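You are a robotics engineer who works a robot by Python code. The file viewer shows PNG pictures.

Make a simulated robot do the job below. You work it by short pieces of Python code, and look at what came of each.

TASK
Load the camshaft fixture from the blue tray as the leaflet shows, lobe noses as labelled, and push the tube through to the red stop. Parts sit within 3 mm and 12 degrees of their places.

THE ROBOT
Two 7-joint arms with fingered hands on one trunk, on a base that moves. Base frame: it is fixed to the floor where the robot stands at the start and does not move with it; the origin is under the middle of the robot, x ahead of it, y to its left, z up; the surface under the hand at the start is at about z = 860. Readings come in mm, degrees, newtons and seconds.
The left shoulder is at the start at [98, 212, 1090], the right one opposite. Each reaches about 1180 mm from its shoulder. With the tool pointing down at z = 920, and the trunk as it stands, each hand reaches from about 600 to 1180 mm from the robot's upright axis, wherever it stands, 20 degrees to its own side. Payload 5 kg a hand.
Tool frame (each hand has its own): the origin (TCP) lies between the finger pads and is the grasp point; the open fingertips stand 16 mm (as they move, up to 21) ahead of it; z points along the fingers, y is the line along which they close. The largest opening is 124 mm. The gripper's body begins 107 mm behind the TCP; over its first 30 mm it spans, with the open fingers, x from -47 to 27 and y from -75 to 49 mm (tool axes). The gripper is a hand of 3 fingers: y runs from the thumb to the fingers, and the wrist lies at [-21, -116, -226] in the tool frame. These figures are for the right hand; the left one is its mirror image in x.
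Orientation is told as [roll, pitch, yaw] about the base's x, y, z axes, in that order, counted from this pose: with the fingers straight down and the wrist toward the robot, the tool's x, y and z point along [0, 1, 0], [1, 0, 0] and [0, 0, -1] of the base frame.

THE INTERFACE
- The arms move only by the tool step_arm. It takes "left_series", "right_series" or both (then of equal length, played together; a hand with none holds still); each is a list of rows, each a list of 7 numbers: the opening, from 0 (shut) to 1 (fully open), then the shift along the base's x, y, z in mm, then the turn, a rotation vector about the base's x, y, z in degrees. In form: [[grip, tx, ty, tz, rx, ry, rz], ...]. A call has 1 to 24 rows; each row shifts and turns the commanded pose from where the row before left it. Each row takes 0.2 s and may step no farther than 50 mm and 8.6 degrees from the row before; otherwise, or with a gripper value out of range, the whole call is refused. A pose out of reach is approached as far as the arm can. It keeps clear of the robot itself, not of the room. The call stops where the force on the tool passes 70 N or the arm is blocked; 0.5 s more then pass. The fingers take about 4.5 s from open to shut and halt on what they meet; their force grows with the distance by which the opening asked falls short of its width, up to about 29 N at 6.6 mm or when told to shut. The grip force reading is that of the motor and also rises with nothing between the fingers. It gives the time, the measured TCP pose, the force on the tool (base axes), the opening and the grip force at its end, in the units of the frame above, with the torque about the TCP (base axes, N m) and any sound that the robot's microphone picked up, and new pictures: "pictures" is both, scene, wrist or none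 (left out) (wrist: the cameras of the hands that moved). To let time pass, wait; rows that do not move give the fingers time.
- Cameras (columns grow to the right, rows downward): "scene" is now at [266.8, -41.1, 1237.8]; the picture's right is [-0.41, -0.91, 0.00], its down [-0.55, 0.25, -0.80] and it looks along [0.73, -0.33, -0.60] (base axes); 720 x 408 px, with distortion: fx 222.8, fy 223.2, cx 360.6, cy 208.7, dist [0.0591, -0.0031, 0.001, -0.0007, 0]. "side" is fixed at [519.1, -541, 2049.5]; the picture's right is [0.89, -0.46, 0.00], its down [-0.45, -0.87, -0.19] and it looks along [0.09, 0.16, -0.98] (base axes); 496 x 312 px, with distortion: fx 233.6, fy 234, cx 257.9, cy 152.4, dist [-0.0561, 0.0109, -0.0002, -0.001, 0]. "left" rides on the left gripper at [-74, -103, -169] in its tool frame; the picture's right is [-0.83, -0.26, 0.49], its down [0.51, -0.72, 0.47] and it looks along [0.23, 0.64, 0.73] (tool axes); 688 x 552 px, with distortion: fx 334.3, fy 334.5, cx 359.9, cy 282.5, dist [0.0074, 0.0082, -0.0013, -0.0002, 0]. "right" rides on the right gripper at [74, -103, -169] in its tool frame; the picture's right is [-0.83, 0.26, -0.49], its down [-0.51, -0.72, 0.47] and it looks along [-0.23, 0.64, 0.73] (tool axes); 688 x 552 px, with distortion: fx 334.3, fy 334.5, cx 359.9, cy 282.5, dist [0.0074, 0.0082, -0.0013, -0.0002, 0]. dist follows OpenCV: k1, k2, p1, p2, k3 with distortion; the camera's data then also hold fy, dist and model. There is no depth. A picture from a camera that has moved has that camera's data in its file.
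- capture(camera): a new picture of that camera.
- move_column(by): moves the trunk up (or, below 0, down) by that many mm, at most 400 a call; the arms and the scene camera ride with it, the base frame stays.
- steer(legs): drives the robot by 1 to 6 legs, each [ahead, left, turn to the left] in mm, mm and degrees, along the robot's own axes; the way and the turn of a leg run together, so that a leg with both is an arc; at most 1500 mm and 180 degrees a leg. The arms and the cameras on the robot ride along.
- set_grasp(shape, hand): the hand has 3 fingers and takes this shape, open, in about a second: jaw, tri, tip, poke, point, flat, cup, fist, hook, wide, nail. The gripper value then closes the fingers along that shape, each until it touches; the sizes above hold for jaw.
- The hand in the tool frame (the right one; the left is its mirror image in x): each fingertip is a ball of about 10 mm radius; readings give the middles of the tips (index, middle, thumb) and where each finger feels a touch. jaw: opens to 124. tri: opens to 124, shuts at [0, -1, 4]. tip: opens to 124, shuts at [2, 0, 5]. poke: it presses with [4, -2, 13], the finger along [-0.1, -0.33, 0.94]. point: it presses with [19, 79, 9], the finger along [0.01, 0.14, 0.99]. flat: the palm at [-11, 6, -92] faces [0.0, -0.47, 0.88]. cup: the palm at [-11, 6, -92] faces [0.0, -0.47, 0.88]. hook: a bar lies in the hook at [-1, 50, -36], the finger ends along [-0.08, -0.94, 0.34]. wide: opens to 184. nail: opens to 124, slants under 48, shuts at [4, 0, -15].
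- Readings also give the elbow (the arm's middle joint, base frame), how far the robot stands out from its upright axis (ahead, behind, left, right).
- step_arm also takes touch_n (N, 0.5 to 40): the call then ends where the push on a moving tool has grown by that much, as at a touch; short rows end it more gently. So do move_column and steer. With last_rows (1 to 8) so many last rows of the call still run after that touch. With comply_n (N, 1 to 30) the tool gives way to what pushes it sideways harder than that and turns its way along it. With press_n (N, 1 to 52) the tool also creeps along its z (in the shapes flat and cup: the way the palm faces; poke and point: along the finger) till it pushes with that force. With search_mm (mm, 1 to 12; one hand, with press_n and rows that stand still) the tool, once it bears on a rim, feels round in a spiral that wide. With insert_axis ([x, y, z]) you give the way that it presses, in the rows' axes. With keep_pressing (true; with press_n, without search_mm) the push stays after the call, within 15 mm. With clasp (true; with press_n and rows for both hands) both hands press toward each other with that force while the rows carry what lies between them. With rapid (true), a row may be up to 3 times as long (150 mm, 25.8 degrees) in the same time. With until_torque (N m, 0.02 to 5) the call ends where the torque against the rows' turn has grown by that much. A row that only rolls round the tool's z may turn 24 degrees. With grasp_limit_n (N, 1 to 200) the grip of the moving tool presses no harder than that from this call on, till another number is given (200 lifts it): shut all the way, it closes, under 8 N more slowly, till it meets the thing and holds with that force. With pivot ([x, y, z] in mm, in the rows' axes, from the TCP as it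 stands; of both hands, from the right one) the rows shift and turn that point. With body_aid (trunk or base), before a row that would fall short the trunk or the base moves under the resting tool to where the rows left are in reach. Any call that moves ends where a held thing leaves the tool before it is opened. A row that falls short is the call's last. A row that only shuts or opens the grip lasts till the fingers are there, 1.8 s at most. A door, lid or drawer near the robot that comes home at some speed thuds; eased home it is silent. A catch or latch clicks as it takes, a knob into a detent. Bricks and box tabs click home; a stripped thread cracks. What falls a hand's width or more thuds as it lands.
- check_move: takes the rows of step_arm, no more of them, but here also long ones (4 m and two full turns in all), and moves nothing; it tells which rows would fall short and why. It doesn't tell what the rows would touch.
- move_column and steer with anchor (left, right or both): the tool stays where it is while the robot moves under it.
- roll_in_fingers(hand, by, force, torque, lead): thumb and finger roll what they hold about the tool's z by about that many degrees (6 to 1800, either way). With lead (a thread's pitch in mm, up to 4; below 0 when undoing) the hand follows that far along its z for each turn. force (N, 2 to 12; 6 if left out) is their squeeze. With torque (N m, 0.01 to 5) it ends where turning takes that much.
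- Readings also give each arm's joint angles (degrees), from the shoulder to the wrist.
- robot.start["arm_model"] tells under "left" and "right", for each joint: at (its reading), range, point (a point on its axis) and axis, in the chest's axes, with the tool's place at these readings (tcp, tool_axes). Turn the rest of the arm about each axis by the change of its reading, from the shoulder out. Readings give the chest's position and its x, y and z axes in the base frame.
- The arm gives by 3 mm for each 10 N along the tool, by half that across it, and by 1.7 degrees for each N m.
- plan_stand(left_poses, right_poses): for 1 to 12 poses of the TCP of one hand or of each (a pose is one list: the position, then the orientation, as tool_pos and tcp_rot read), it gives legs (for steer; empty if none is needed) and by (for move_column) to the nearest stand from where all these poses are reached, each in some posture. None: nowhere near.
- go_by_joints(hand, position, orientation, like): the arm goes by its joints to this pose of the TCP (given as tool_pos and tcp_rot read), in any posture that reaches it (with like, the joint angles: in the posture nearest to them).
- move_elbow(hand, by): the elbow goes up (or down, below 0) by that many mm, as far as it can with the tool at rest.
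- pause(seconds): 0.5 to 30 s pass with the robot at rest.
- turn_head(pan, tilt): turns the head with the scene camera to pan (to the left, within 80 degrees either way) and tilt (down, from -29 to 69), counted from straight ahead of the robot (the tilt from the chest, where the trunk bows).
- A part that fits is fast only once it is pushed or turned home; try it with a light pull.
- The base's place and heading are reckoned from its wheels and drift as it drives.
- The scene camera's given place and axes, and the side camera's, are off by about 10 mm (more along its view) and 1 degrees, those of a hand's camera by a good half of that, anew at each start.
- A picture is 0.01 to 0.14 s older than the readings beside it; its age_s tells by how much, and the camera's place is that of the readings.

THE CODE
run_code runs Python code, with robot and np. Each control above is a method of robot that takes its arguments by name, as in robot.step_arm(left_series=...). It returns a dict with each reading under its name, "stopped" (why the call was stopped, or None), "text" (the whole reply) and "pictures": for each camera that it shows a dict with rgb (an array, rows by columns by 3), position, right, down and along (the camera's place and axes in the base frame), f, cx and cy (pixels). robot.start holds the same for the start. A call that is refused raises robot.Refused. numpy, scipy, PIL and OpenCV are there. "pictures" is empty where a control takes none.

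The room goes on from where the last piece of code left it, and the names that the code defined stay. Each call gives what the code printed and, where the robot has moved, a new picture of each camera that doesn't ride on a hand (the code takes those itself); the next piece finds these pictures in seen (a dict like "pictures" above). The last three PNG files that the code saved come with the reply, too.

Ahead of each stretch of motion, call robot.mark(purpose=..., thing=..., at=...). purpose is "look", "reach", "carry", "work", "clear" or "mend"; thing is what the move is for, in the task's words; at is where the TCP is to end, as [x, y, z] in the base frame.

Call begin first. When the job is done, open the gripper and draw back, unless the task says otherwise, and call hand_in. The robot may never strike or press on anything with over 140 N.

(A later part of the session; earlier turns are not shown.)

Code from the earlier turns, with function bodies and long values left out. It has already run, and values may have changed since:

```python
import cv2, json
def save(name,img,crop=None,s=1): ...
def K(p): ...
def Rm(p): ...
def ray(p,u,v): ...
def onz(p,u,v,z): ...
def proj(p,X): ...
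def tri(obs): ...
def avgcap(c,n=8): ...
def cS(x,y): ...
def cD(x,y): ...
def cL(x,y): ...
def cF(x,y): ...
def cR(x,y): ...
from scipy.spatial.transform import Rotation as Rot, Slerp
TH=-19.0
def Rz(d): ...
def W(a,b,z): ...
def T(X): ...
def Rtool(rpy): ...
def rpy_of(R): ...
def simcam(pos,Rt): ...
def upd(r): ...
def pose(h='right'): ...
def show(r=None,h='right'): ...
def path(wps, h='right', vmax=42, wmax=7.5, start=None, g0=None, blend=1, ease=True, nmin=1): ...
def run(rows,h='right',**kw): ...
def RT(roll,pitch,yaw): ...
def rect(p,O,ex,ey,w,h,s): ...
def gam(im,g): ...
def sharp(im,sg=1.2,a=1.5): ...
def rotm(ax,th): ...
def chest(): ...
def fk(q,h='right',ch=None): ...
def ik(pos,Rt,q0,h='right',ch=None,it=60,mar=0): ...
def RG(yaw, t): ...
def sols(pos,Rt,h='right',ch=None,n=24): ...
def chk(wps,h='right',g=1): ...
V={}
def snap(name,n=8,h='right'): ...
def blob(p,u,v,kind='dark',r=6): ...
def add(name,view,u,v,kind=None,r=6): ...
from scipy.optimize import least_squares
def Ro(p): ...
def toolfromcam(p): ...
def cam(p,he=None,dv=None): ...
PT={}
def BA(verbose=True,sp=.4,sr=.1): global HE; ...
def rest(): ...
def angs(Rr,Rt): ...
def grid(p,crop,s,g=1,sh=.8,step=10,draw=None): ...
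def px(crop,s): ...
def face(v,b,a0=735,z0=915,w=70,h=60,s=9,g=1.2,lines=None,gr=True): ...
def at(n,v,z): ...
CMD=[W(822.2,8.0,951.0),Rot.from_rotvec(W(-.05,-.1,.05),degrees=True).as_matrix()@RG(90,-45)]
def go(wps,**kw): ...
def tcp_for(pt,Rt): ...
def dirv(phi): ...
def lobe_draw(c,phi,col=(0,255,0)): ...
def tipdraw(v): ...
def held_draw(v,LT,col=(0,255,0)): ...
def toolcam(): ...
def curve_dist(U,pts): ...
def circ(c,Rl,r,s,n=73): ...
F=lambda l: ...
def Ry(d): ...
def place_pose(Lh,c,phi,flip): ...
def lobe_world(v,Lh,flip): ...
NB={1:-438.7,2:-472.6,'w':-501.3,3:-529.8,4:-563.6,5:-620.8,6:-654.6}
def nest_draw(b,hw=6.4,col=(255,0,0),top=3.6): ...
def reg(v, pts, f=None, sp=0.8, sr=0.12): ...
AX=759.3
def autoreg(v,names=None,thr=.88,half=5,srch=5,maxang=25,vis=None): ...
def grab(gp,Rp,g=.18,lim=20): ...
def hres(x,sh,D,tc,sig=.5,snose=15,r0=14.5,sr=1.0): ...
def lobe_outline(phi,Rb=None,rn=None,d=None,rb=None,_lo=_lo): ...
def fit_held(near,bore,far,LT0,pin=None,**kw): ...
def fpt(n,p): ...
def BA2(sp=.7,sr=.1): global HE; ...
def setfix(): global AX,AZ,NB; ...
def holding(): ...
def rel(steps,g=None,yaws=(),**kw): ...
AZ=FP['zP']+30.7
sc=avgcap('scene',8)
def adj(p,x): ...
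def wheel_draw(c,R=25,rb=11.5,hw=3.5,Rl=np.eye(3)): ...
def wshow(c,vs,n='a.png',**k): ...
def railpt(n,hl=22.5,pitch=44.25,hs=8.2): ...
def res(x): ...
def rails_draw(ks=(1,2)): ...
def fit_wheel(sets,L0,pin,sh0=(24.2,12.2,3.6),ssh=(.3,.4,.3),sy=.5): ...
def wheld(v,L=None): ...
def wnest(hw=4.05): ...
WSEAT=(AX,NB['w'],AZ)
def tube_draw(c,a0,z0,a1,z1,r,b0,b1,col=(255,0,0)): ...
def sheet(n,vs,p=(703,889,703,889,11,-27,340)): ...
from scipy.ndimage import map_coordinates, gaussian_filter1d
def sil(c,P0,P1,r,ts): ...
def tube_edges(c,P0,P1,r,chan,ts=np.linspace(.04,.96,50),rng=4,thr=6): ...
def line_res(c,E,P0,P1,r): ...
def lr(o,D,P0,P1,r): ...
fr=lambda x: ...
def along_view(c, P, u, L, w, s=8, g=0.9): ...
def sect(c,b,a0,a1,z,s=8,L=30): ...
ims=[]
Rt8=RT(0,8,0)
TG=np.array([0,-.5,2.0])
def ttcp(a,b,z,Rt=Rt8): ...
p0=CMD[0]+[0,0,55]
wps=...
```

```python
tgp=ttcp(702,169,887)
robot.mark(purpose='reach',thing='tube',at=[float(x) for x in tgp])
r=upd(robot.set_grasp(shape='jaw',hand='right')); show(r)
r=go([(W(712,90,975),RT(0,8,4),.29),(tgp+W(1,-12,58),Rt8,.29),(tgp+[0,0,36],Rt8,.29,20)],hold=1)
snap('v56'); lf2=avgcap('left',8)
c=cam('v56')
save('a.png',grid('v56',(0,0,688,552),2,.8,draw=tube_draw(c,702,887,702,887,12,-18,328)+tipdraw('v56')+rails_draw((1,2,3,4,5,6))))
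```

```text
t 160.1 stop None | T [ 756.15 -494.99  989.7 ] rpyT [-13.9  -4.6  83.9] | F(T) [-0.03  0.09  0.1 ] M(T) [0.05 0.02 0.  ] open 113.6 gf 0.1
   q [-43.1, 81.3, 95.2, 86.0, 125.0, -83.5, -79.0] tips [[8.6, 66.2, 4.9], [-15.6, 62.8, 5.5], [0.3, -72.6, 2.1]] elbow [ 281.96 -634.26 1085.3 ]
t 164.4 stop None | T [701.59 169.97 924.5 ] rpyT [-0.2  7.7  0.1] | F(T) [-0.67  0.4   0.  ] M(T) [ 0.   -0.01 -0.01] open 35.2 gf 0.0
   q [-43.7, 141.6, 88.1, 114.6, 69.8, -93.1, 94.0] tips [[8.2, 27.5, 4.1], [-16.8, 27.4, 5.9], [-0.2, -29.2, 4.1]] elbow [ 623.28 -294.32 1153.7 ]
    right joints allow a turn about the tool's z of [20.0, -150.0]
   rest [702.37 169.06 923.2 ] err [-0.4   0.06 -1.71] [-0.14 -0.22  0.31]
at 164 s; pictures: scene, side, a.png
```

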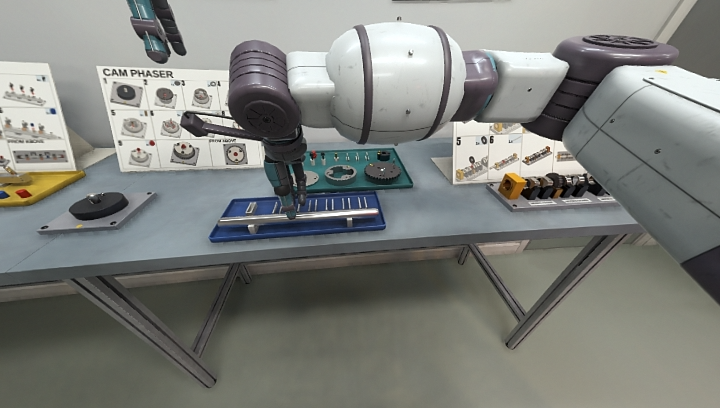

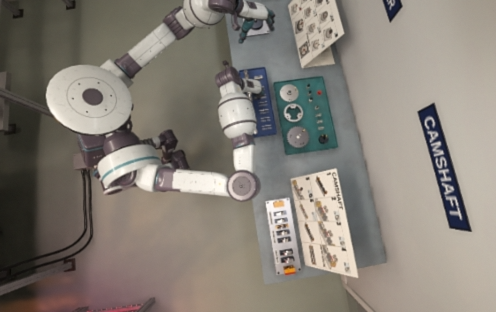

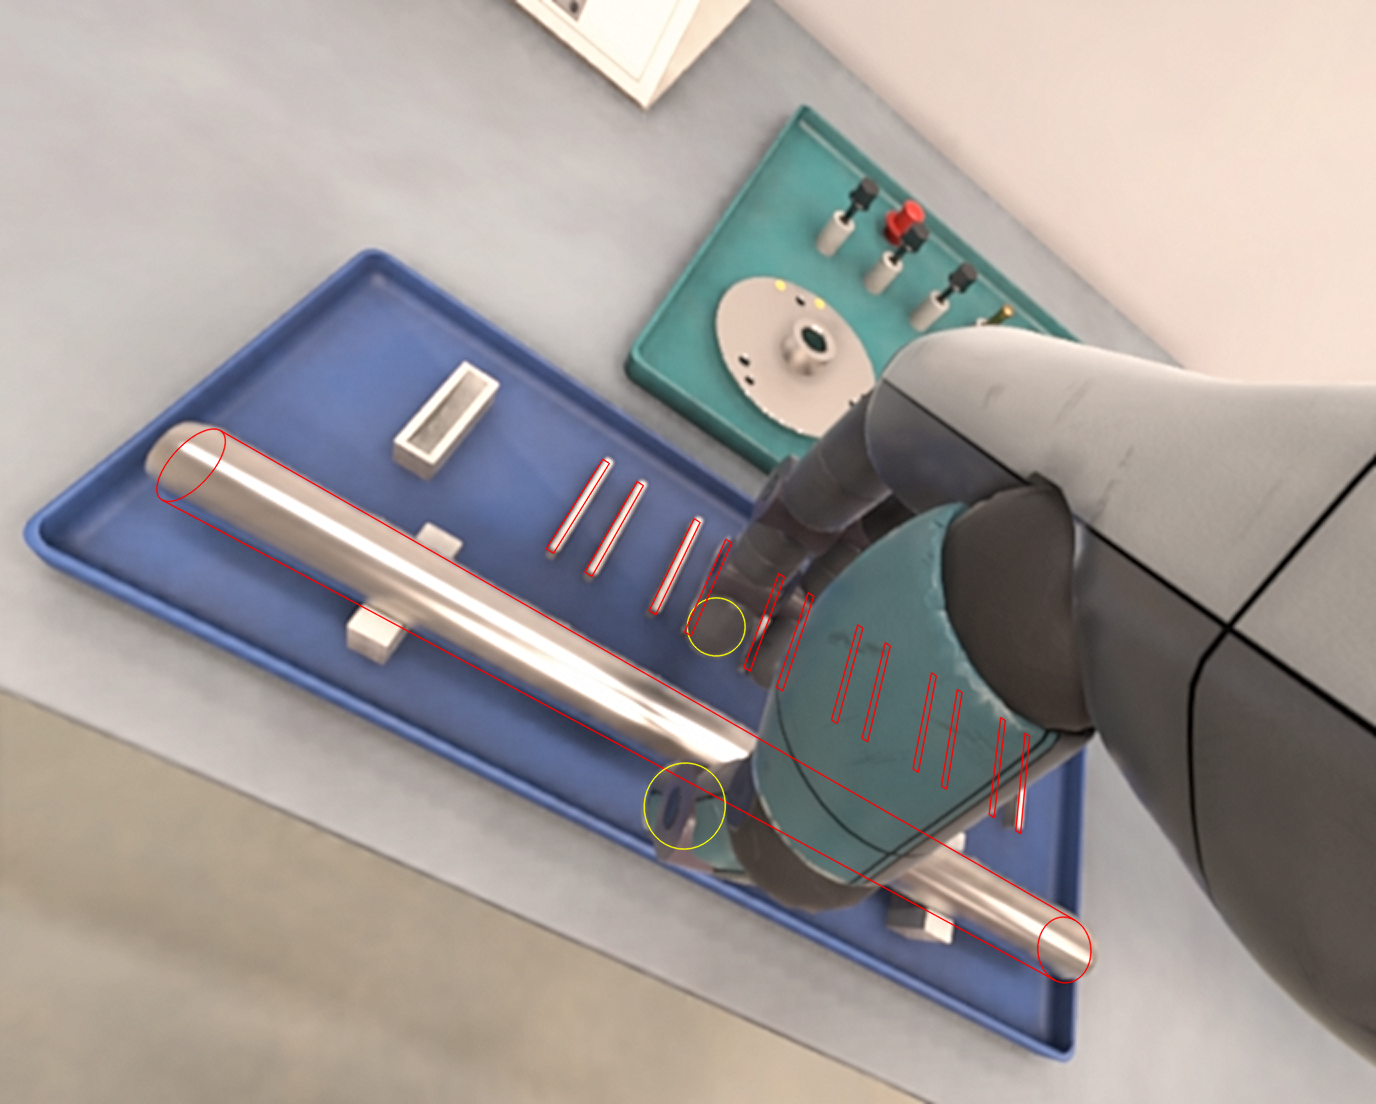

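```python
CMD[0]=W(702.2,169.3,924.0)
r=grab(tgp,Rt8,.29,200)
snap('v57'); c=cam('v57')
save('a.png',grid('v57',(0,0,688,552),2,.8,draw=tube_draw(c,702,887,702,887,12,-18,328)+tipdraw('v57')+rails_draw((1,2,6))))
```

```text
t 167.5 stop None | T [703.21 168.31 889.5 ] rpyT [-0.1  7.7  0.1] | F(T) [-0.31 -0.32 -0.4 ] M(T) [ 0.04  0.03 -0.03] open 17.8 gf 29.0
   q [-45.8, 141.3, 86.7, 115.1, 67.1, -91.4, 94.9] tips [[8.5, 16.5, 4.9], [-14.6, 17.3, 4.3], [0.0, -20.4, 3.3]] elbow [ 621.69 -297.4  1133.6 ]
    left_mean force [-0.14, 0.11, -0.06]
    right_mean force [-0.25, -0.06, 0.1]
    right_touch [[7.7, 10.5, 3.6], [-15.2, 11.5, 3.2], [-0.6, -12.9, 4.3]]
    right joints allow a turn about the tool's z of [20.0, -150.0]
at 168 s; pictures: scene, side, a.png
```

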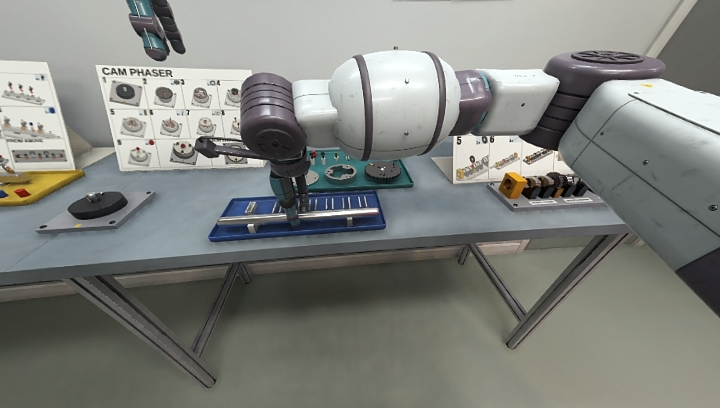

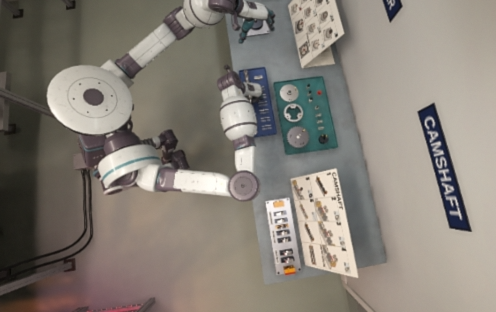

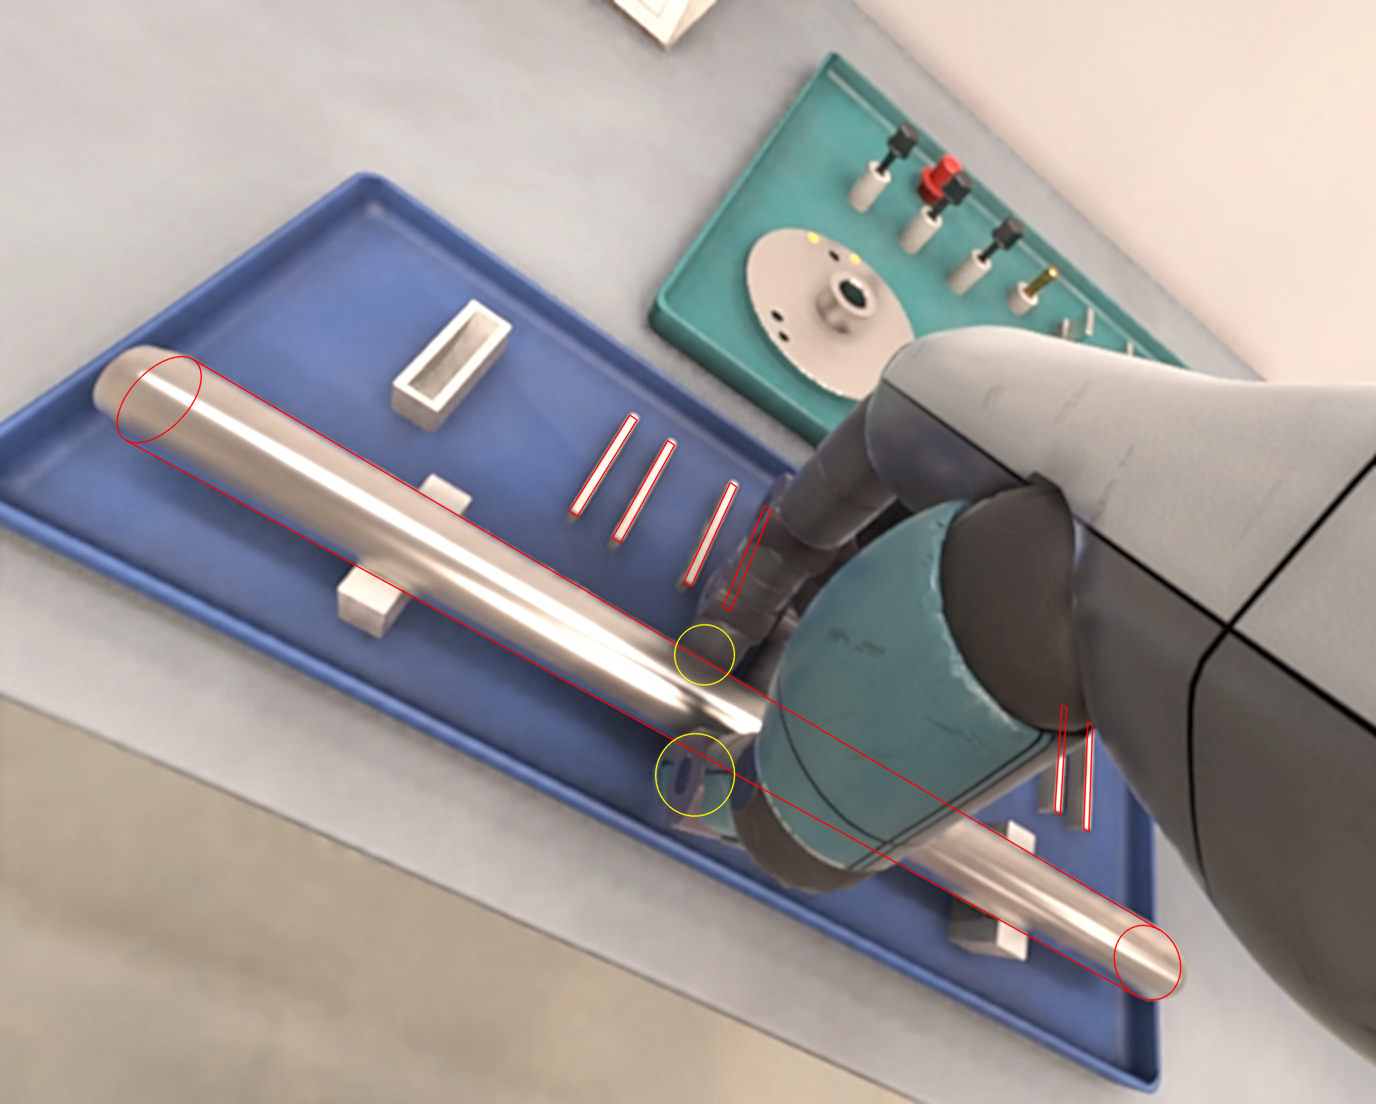

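```python
robot.mark(purpose='carry',thing='tube',at=[float(x) for x in ttcp(AX,-170,AZ)])
r=rel([(0,0,3),(0,0,6),(0,0,8),(1,-2,9),(2,-4,9),(2,-4,5),(0,0,0),(0,0,0)])
snap('v58'); c=cam('v58'); c57=cam('v57')
TL0=[c57['tR'].T@(W(702,b,887)-c57['tp']) for b in(-25,335)]; print(TL0)
def held_tube(v,TL,col=(255,0,0)):
    c=cam(v) if isinstance(v,str) else v; P0,P1=[T(c['tp']+c['tR']@p) for p in TL]; return tube_full(c,P0,P1,col)
def tube_full(c,P0,P1,col=(255,0,0)):
    u=(P1-P0)/np.linalg.norm(P1-P0); A,B=P0+7*u,P1-7*u
    return tube_draw(c,A[0],A[2],B[0],B[2],12,A[1],B[1],col)+tube_draw(c,P0[0],P0[2],P1[0],P1[2],9,P0[1],P1[1],col)[2:]
save('a.png',grid('v58',(0,0,688,552),2,.8,draw=held_tube('v58',TL0)))
```

```text
t 169.3 stop None | T [710.08 157.88 929.2 ] rpyT [0.  7.8 0.2] | F(T) [ 0.47  0.8  -6.  ] M(T) [0.09 0.   0.01] open 17.0 gf 29.1
   q [-42.3, 140.0, 87.5, 114.6, 70.7, -92.2, 92.6] tips [[8.5, 16.5, 4.9], [-15.0, 17.9, 4.6], [0.0, -20.4, 3.3]] elbow [ 616.41 -306.31 1155.4 ]
    left_mean force [0.2, -0.04, 0.01]
    right_mean force [-0.2, -0.16, -6.79]
    right_touch [[8.2, 10.8, 4.4], [-15.0, 11.5, 3.6], [0.4, -13.2, 4.1]]
    right joints allow a turn about the tool's z of [20.0, -150.0]
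   rest [709.56 157.59 929.56] cmd [707.77 159.   928.91]
[array([-193.72,   -2.03,    3.3 ]), array([166.27,  -0.63,   2.71])]
at 169 s; pictures: scene, side, a.png
```

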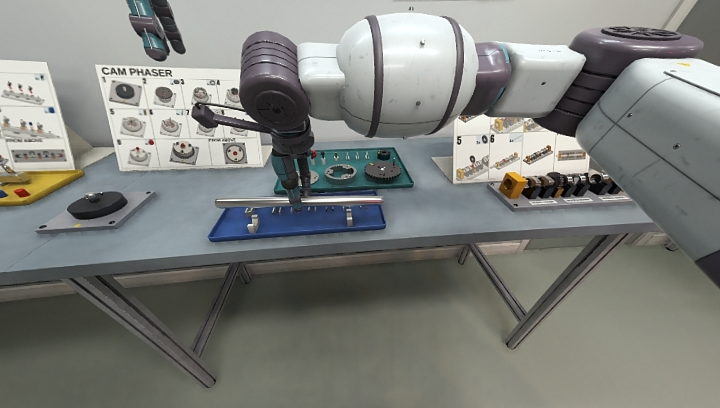

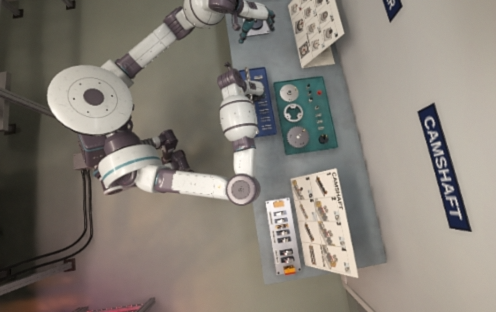

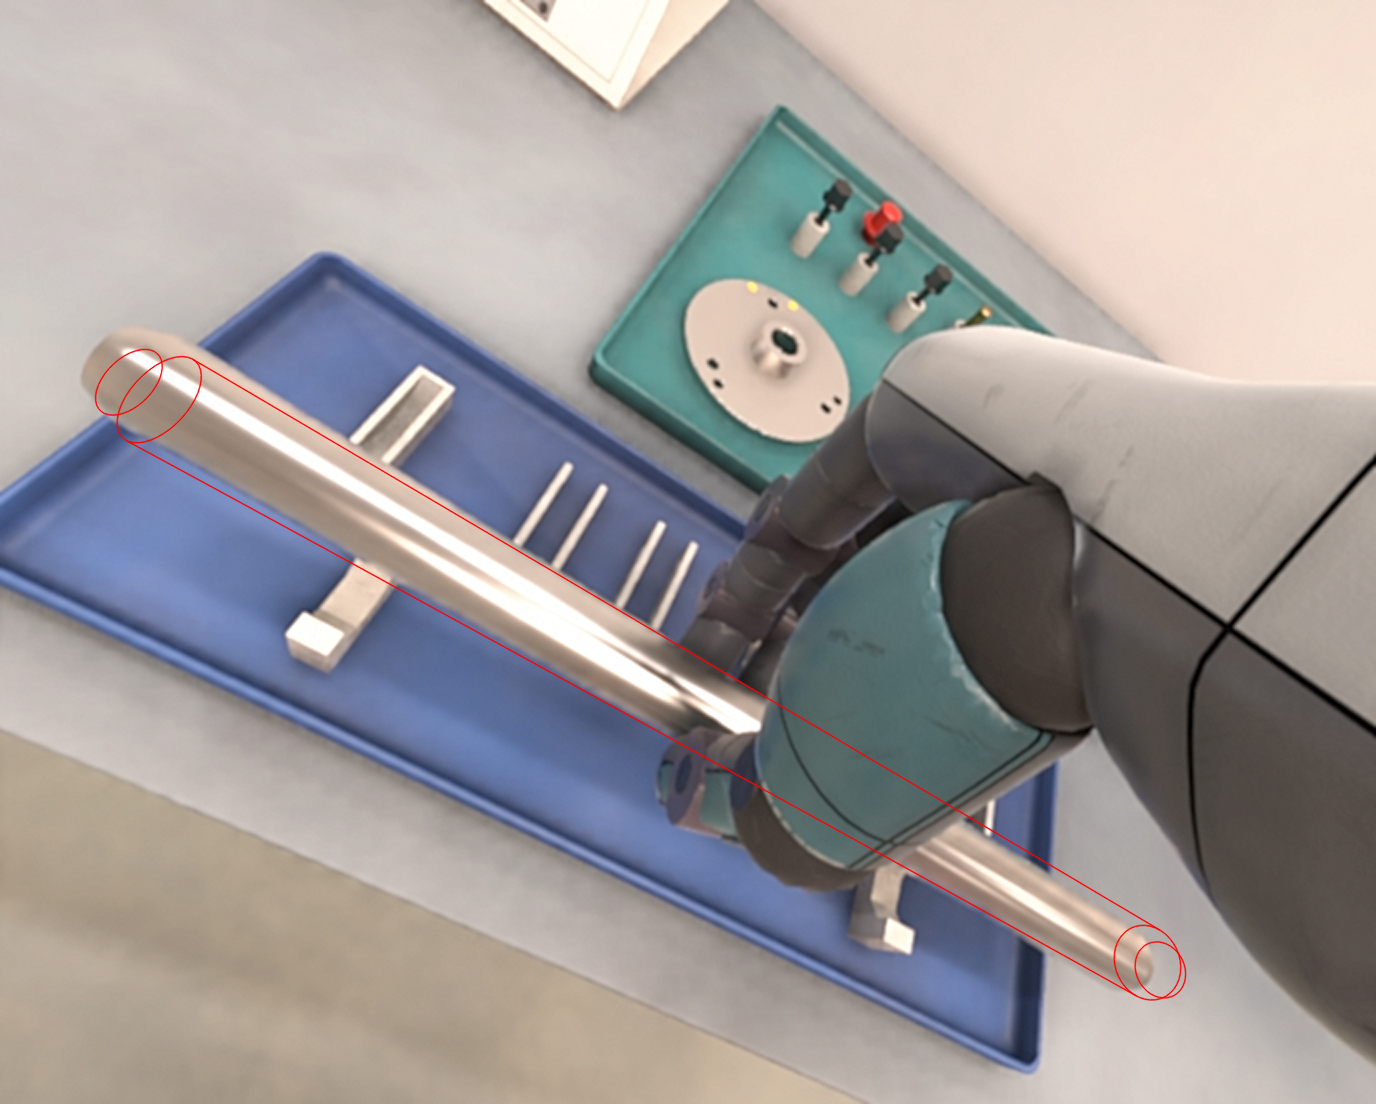

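```python
from scipy.spatial import ConvexHull
from matplotlib.path import Path as MPath
```

```text
Traceback (most recent call last):
  File "code102", line 2, in <module>
    from matplotlib.path import Path as MPath
ModuleNotFoundError: No module named 'matplotlib'
at 169 s; pictures: none, as the robot has not moved
```

```python
from scipy.spatial import ConvexHull
def tube_hull(c,P0,P1):
    u=(P1-P0)/np.linalg.norm(P1-P0); n=np.cross(u,[.01,.02,1.]); n/=np.linalg.norm(n); m=np.cross(u,n); a=np.linspace(0,2*np.pi,60,endpoint=False)[:,None]; ring=np.cos(a)*n+np.sin(a)*m
    X=np.vstack([P0+9*ring,P0+7*u+12*ring,P1-7*u+12*ring,P1+9*ring]); Xc=(X-c['position'])@Rm(c).T; h=ConvexHull(Xc[:,:2]/Xc[:,2:]).vertices; H=X[np.r_[h,h[0]]]
    out=[H[0]]
    for p,q in zip(H[:-1],H[1:]):
        k=int(np.linalg.norm(q-p)//8)+1; out+= [p+(q-p)*(i+1)/k for i in range(k)]
    return np.array(out)
def TLof(x,TL=TL0):
    Rr=Rot.from_rotvec([0,x[0],x[1]],degrees=True).as_matrix(); pv=np.array([0,-1.3,3.5]); return [Rr@(p-pv)+pv+x[2:5] for p in TL]
HAND=np.array([(318,340),(335,300),(420,160),(688,160),(688,545),(600,450),(535,385),(450,445),(400,455),(320,415)],np.float32)
def find_edges(c,H,rng,mask=HAND,thr=5):
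    U=proj(c,H); L=np.r_[0,np.cumsum(np.hypot(*np.diff(U,axis=0).T))]; ss=np.arange(1,L[-1]-1,3.); it=lambda s:np.c_[np.interp(s,L,U[:,0]),np.interp(s,L,U[:,1])]
    P=it(ss); D=it(ss+.8)-it(ss-.8); N=np.c_[-D[:,1],D[:,0]]; N/=np.linalg.norm(N,axis=1)[:,None]; im=c['rgb'].astype(float); out=[]; s=np.arange(-rng-1,rng+1.01,.1)
    for u,m in zip(P,N):
        if mask is not None and cv2.pointPolygonTest(mask,(float(u[0]),float(u[1])),False)>=0: continue
        if not(6<u[0]<im.shape[1]-6 and 6<u[1]<im.shape[0]-6): continue
        g=np.sqrt(sum((gaussian_filter1d(map_coordinates(im[...,k],[u[1]+s*m[1],u[0]+s*m[0]],order=1),5,order=1)*10)**2 for k in range(3))); i=g[10:-10].argmax()+10
        if g[i]>thr and 10<i<len(s)-11: out.append(u+s[i]*m)
    return np.array(out)
def fit_tube(v,x0,rngs=(5,3,2),extra=[],sg=(20,20,.7,.5,.7)):
    tc=toolcam(); tc['rgb']=V[v]['rgb']; x=np.array(x0,float)
    for rng in rngs:
        E=find_edges(tc,tube_hull(tc,*TLof(x)),rng)
        if len(extra): E=np.vstack([E]+[extra]*3)
        s=least_squares(lambda x:np.r_[curve_dist(proj(tc,tube_hull(tc,*TLof(x))),E)/1.5,x/sg],x,loss='soft_l1',f_scale=.5,diff_step=None,x_scale=1); x=s.x
    print(v,'x',x,'n',len(E),'med',np.median(abs(s.fun[:-5]))*1.5,'sd',np.sqrt(np.diag(np.linalg.inv(s.jac.T@s.jac))))
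    c=cam(v); P0,P1=[T(c['tp']+c['tR']@p) for p in TLof(x)]; d=P1-P0; print('  tip',P0,'rear',P1,'yaw,tilt',np.degrees([-d[0]/d[1],d[2]/d[1]])); return x
def tube_show(v,x,n='a.png'):
    c=cam(v); H=tube_hull(c,*[c['tp']+c['tR']@p for p in TLof(x)]); save(n,grid(v,(0,120,688,552),2,.8,draw=[(H,(255,0,0))])); return H
x58=fit_tube('v58',[4,0,0,0,0],(8,5,3,2)); tube_show('v58',x58)
```

```text
v58 x [ 2.33 -0.24  2.43  1.11  1.59] n 289 med 0.3728430255322848 sd [0.27 0.16 0.75 0.29 0.44]
  tip [708.48 -33.56 916.84] rear [709.   326.12 932.09] yaw,tilt [-0.08  2.43]
at 169 s; pictures: a.png
```

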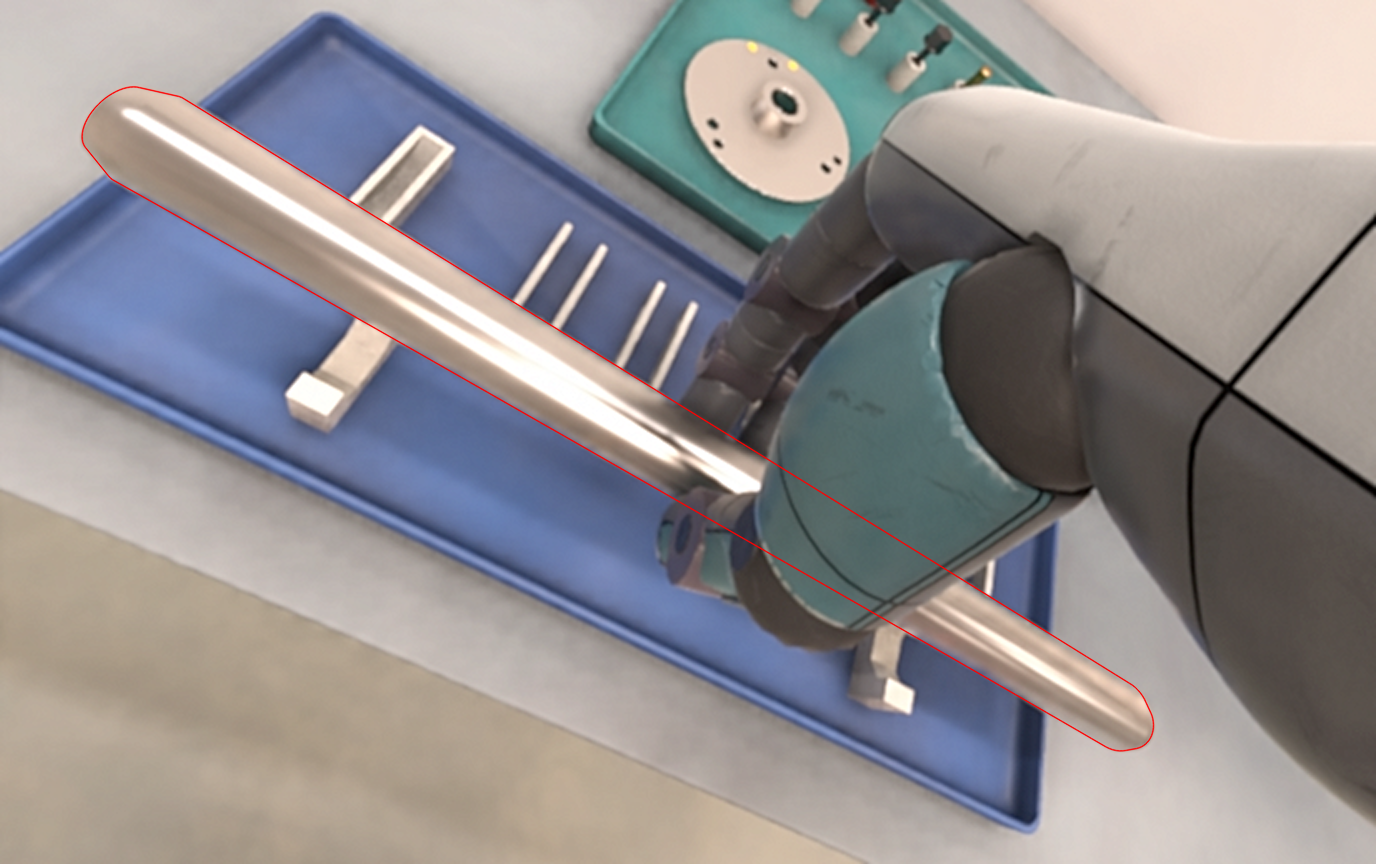

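```python
x57=fit_tube('v57',[0,0,0,0,0],(3,2))
x57f=fit_tube('v57',x57,(2,),sg=(20,20,20,20,20)); x58f=fit_tube('v58',x58,(2,),sg=(20,20,20,20,20))
x57t=fit_tube('v57',x57,(2,),sg=(20,20,.1,.3,.2)); x58t=fit_tube('v58',x58,(2,),sg=(20,20,.1,.3,.2))
sc58=avgcap('scene',10)
c=cam('v58'); H=tube_hull(sc58,*[c['tp']+c['tR']@p for p in TLof(x58)])
a=grid(sc58,(200,180,400,250),7,.9,draw=[(H,(255,0,0))]); b=grid(sc,(200,180,400,250),7,.9,draw=[(tube_hull(sc,W(702,-25,887),W(702,335,887)),(255,0,0))])
save('a.png',np.vstack([a,b]))
```

```text
v57 x [-0.57  0.32  1.89  0.41  0.61] n 297 med 0.20521857967365525 sd [0.29 0.16 0.79 0.26 0.46]
  tip [701.51 -23.09 888.41] rear [703.01 336.88 884.56] yaw,tilt [-0.24 -0.61]
v57 x [-0.87  0.49  2.7   0.66  1.04] n 296 med 0.18234156281564445 sd [0.29 0.17 0.81 0.27 0.47]
  tip [701.27 -22.27 889.02] rear [703.55 337.68 883.18] yaw,tilt [-0.36 -0.93]
v58 x [ 2.08 -0.1   3.16  1.4   2.02] n 289 med 0.3968689132771276 sd [0.28 0.17 0.78 0.29 0.45]
  tip [708.32 -32.86 917.28] rear [709.53 326.88 930.85] yaw,tilt [-0.19  2.16]
v57 x [-0.01  0.    0.28 -0.02 -0.15] n 296 med 0.3129784525114112 sd [0.21 0.12 0.53 0.17 0.29]
  tip [701.99 -24.72 887.18] rear [702.   335.28 887.13] yaw,tilt [-0.   -0.01]
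v58 x [ 3.14 -0.73  0.1   0.27  0.28] n 289 med 0.4571380184847712 sd [0.13 0.08 0.28 0.16 0.25]
  tip [709.08 -35.75 915.33] rear [707.29 323.65 936.02] yaw,tilt [0.29 3.3 ]
at 169 s; pictures: a.png
```

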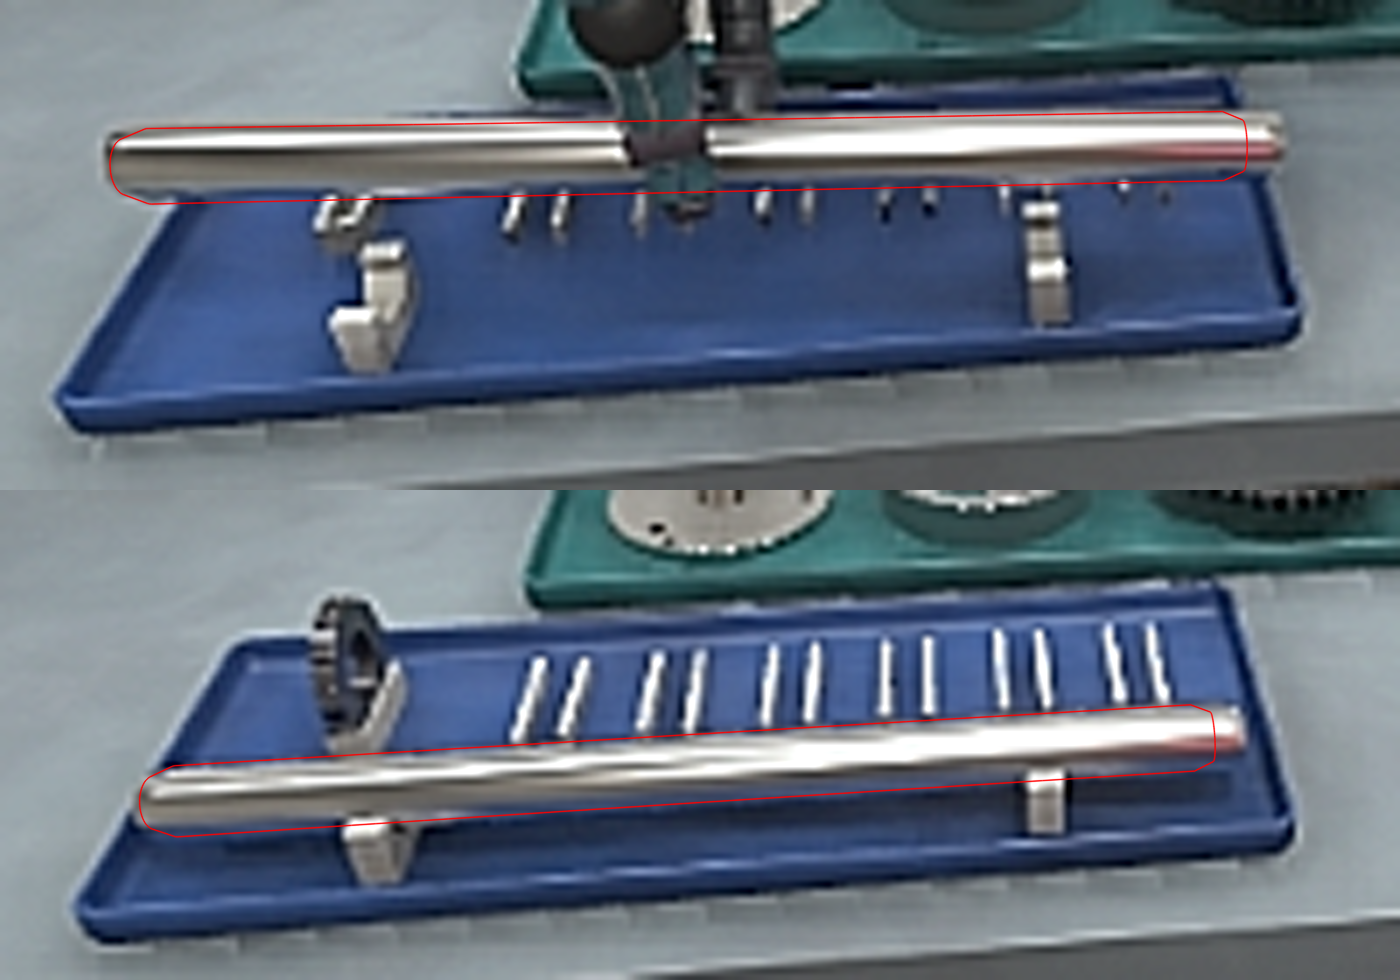

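```python
def tool_for(x,tip,Rn=Rt8):
    P0,P1=TLof(x); u=Rn@(P1-P0); u/=np.linalg.norm(u); w=np.cross(u,W(0,1,0)); Rt=Rot.from_rotvec(w/np.linalg.norm(w)*np.arcsin(np.linalg.norm(w))).as_matrix()@Rn
    return W(*tip)-Rt@P0,Rt
xT=np.array([3.0,-.6,.3,.5,.7])
ip,iR=tool_for(xT,(AX,-364,AZ+2)); print(T(ip),rpy_of(Rz(-TH)@iR))
r=go([(W(745,40,930),iR,0,36),(ip+W(0,35,4),iR,0,36),(ip,iR,0,16)],hold=2)
snap('v59'); sc59=avgcap('scene',10)
x59=fit_tube('v59',x58,(8,5,3,2)); tube_show('v59',x59)
```

```text
[ 760.22 -170.35  911.6 ] [-3.15  7.99 -0.38]
t 172.3 stop None | T [ 761.19 -172.37  910.6 ] rpyT [-3.1  8.2 -0.5] | F(T) [-0.82  0.24 -6.2 ] M(T) [ 0.04 -0.01  0.03] open 17.4 gf 29.1
   q [-40.0, 103.1, 82.7, 120.5, 69.0, -82.9, 62.6] tips [[8.5, 16.5, 4.9], [-14.9, 18.5, 3.8], [1.1, -20.1, 2.5]] elbow [ 443.89 -552.59 1119.5 ]
    left_mean force [-0.08, 0.32, 0.35]
    right_mean force [0.0, 0.06, -7.15]
    right_touch [[7.7, 10.4, 4.1], [-15.5, 10.9, 4.7], [0.5, -12.0, 4.3]]
    right joints allow a turn about the tool's z of [130.0, -220.0]
   rest [ 761.41 -173.05  911.34] err [ 1.19 -2.69 -0.26] [ 0.1   0.23 -0.04]
v59 x [-2.99  1.92 14.9   6.94  7.47] n 142 med 1.0737289269848758 sd [0.93 0.56 2.71 0.82 1.26]
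  tip [ 759.84 -351.24  920.31] rear [770.38   6.5  881.49] yaw,tilt [-1.69 -6.22]
at 172 s; pictures: scene, side, a.png
```

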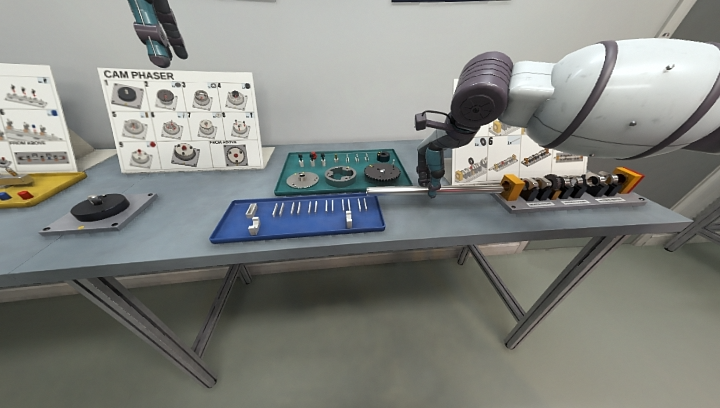

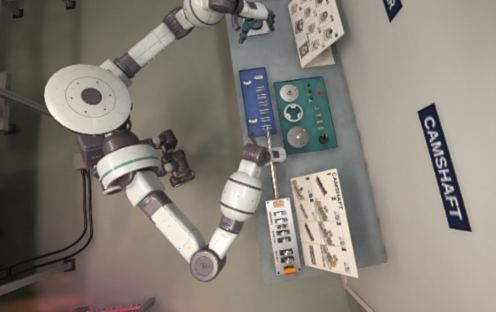

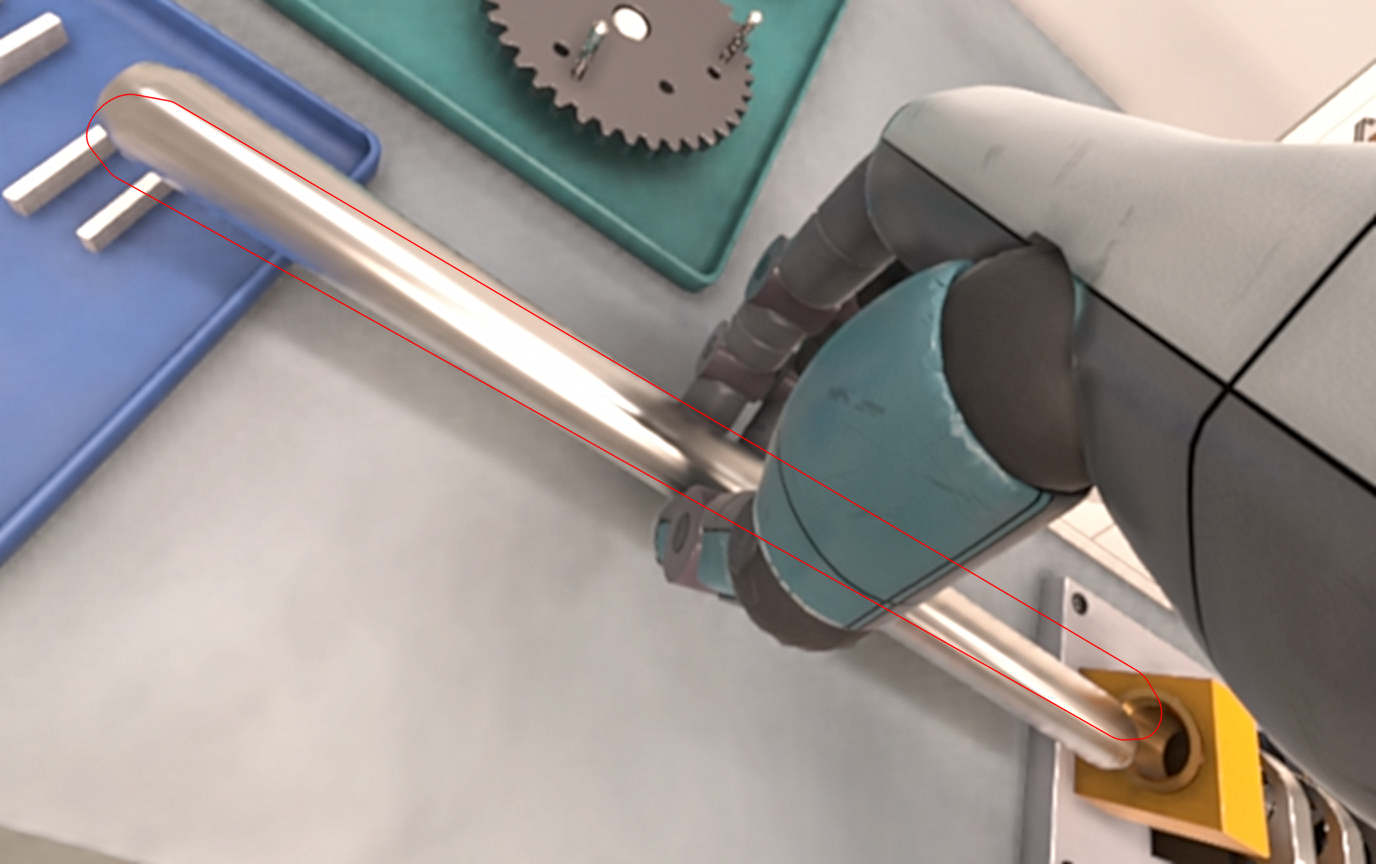

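```python
f=px((0,120),2)
ex=np.array(F([(98,112),(110,82),(142,62),(185,70),(122,155),(1137,745),(1128,763),(1098,767),(1127,712),(950,589),(885,633),(600,352),(560,428)]))
tc=toolcam()
s=least_squares(lambda x:np.r_[curve_dist(proj(tc,tube_hull(tc,*TLof(x))),ex),x/(20,20,.7,.5,.7)],[3,3,0,0,0]); print(s.x,np.round(s.fun,1))
x59=fit_tube('v59',s.x,(2.5,2),extra=ex); x59t=fit_tube('v59',x59,(2,),extra=ex,sg=(20,20,.1,.3,.2)); H=tube_show('v59',x59)
def block_draw():
    a0,a1=AX-23.75,AX+23.75
    return [(np.array([[a0,-382.2,875.35],[a0,-382.2,927.7],[a1,-382.2,927.7],[a1,-382.2,875.35],[a0,-382.2,875.35],[a0,-406.5,875.35],[a0,-406.5,927.7],[a0,-382.2,927.7]])@Rz(TH).T,(0,255,0)),(circ(np.array([AX,-380,AZ]),np.eye(3),16.5,0)@Rz(TH).T,(0,255,0))]
save('b.png',grid('v59',(490,395,660,552),7,.8,draw=[(H,(255,0,0))]+block_draw()+[(W(*PT[n])[None],(255,0,0)) for n in('FL','NL','n1bNL')]))
save('c.png',grid('v59',(490,395,660,552),7,.8))
```

```text
[ 5.07  0.9   0.04 -0.28  0.48] [ 1.  -0.4 -0.4 -0.2 -0.6  0.2 -0.   0.1 -0.3  0.4  0.2  1.5  0.2  0.3
  0.   0.1 -0.6  0.7]
v59 x [3.92 1.43 3.05 0.84 2.08] n 340 med 0.31222532938277325 sd [0.27 0.16 0.73 0.29 0.43]
  tip [ 752.89 -363.86  903.81] rear [766.57  -4.15 908.33] yaw,tilt [-2.18  0.72]
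v59 x [ 4.69  0.96  0.84 -0.    0.85] n 339 med 0.35735204056341024 sd [0.2  0.13 0.54 0.21 0.32]
  tip [ 753.42 -365.99  902.46] rear [764.9   -6.31 912.18] yaw,tilt [-1.83  1.55]
at 172 s; pictures: a.png, b.png, c.png
```

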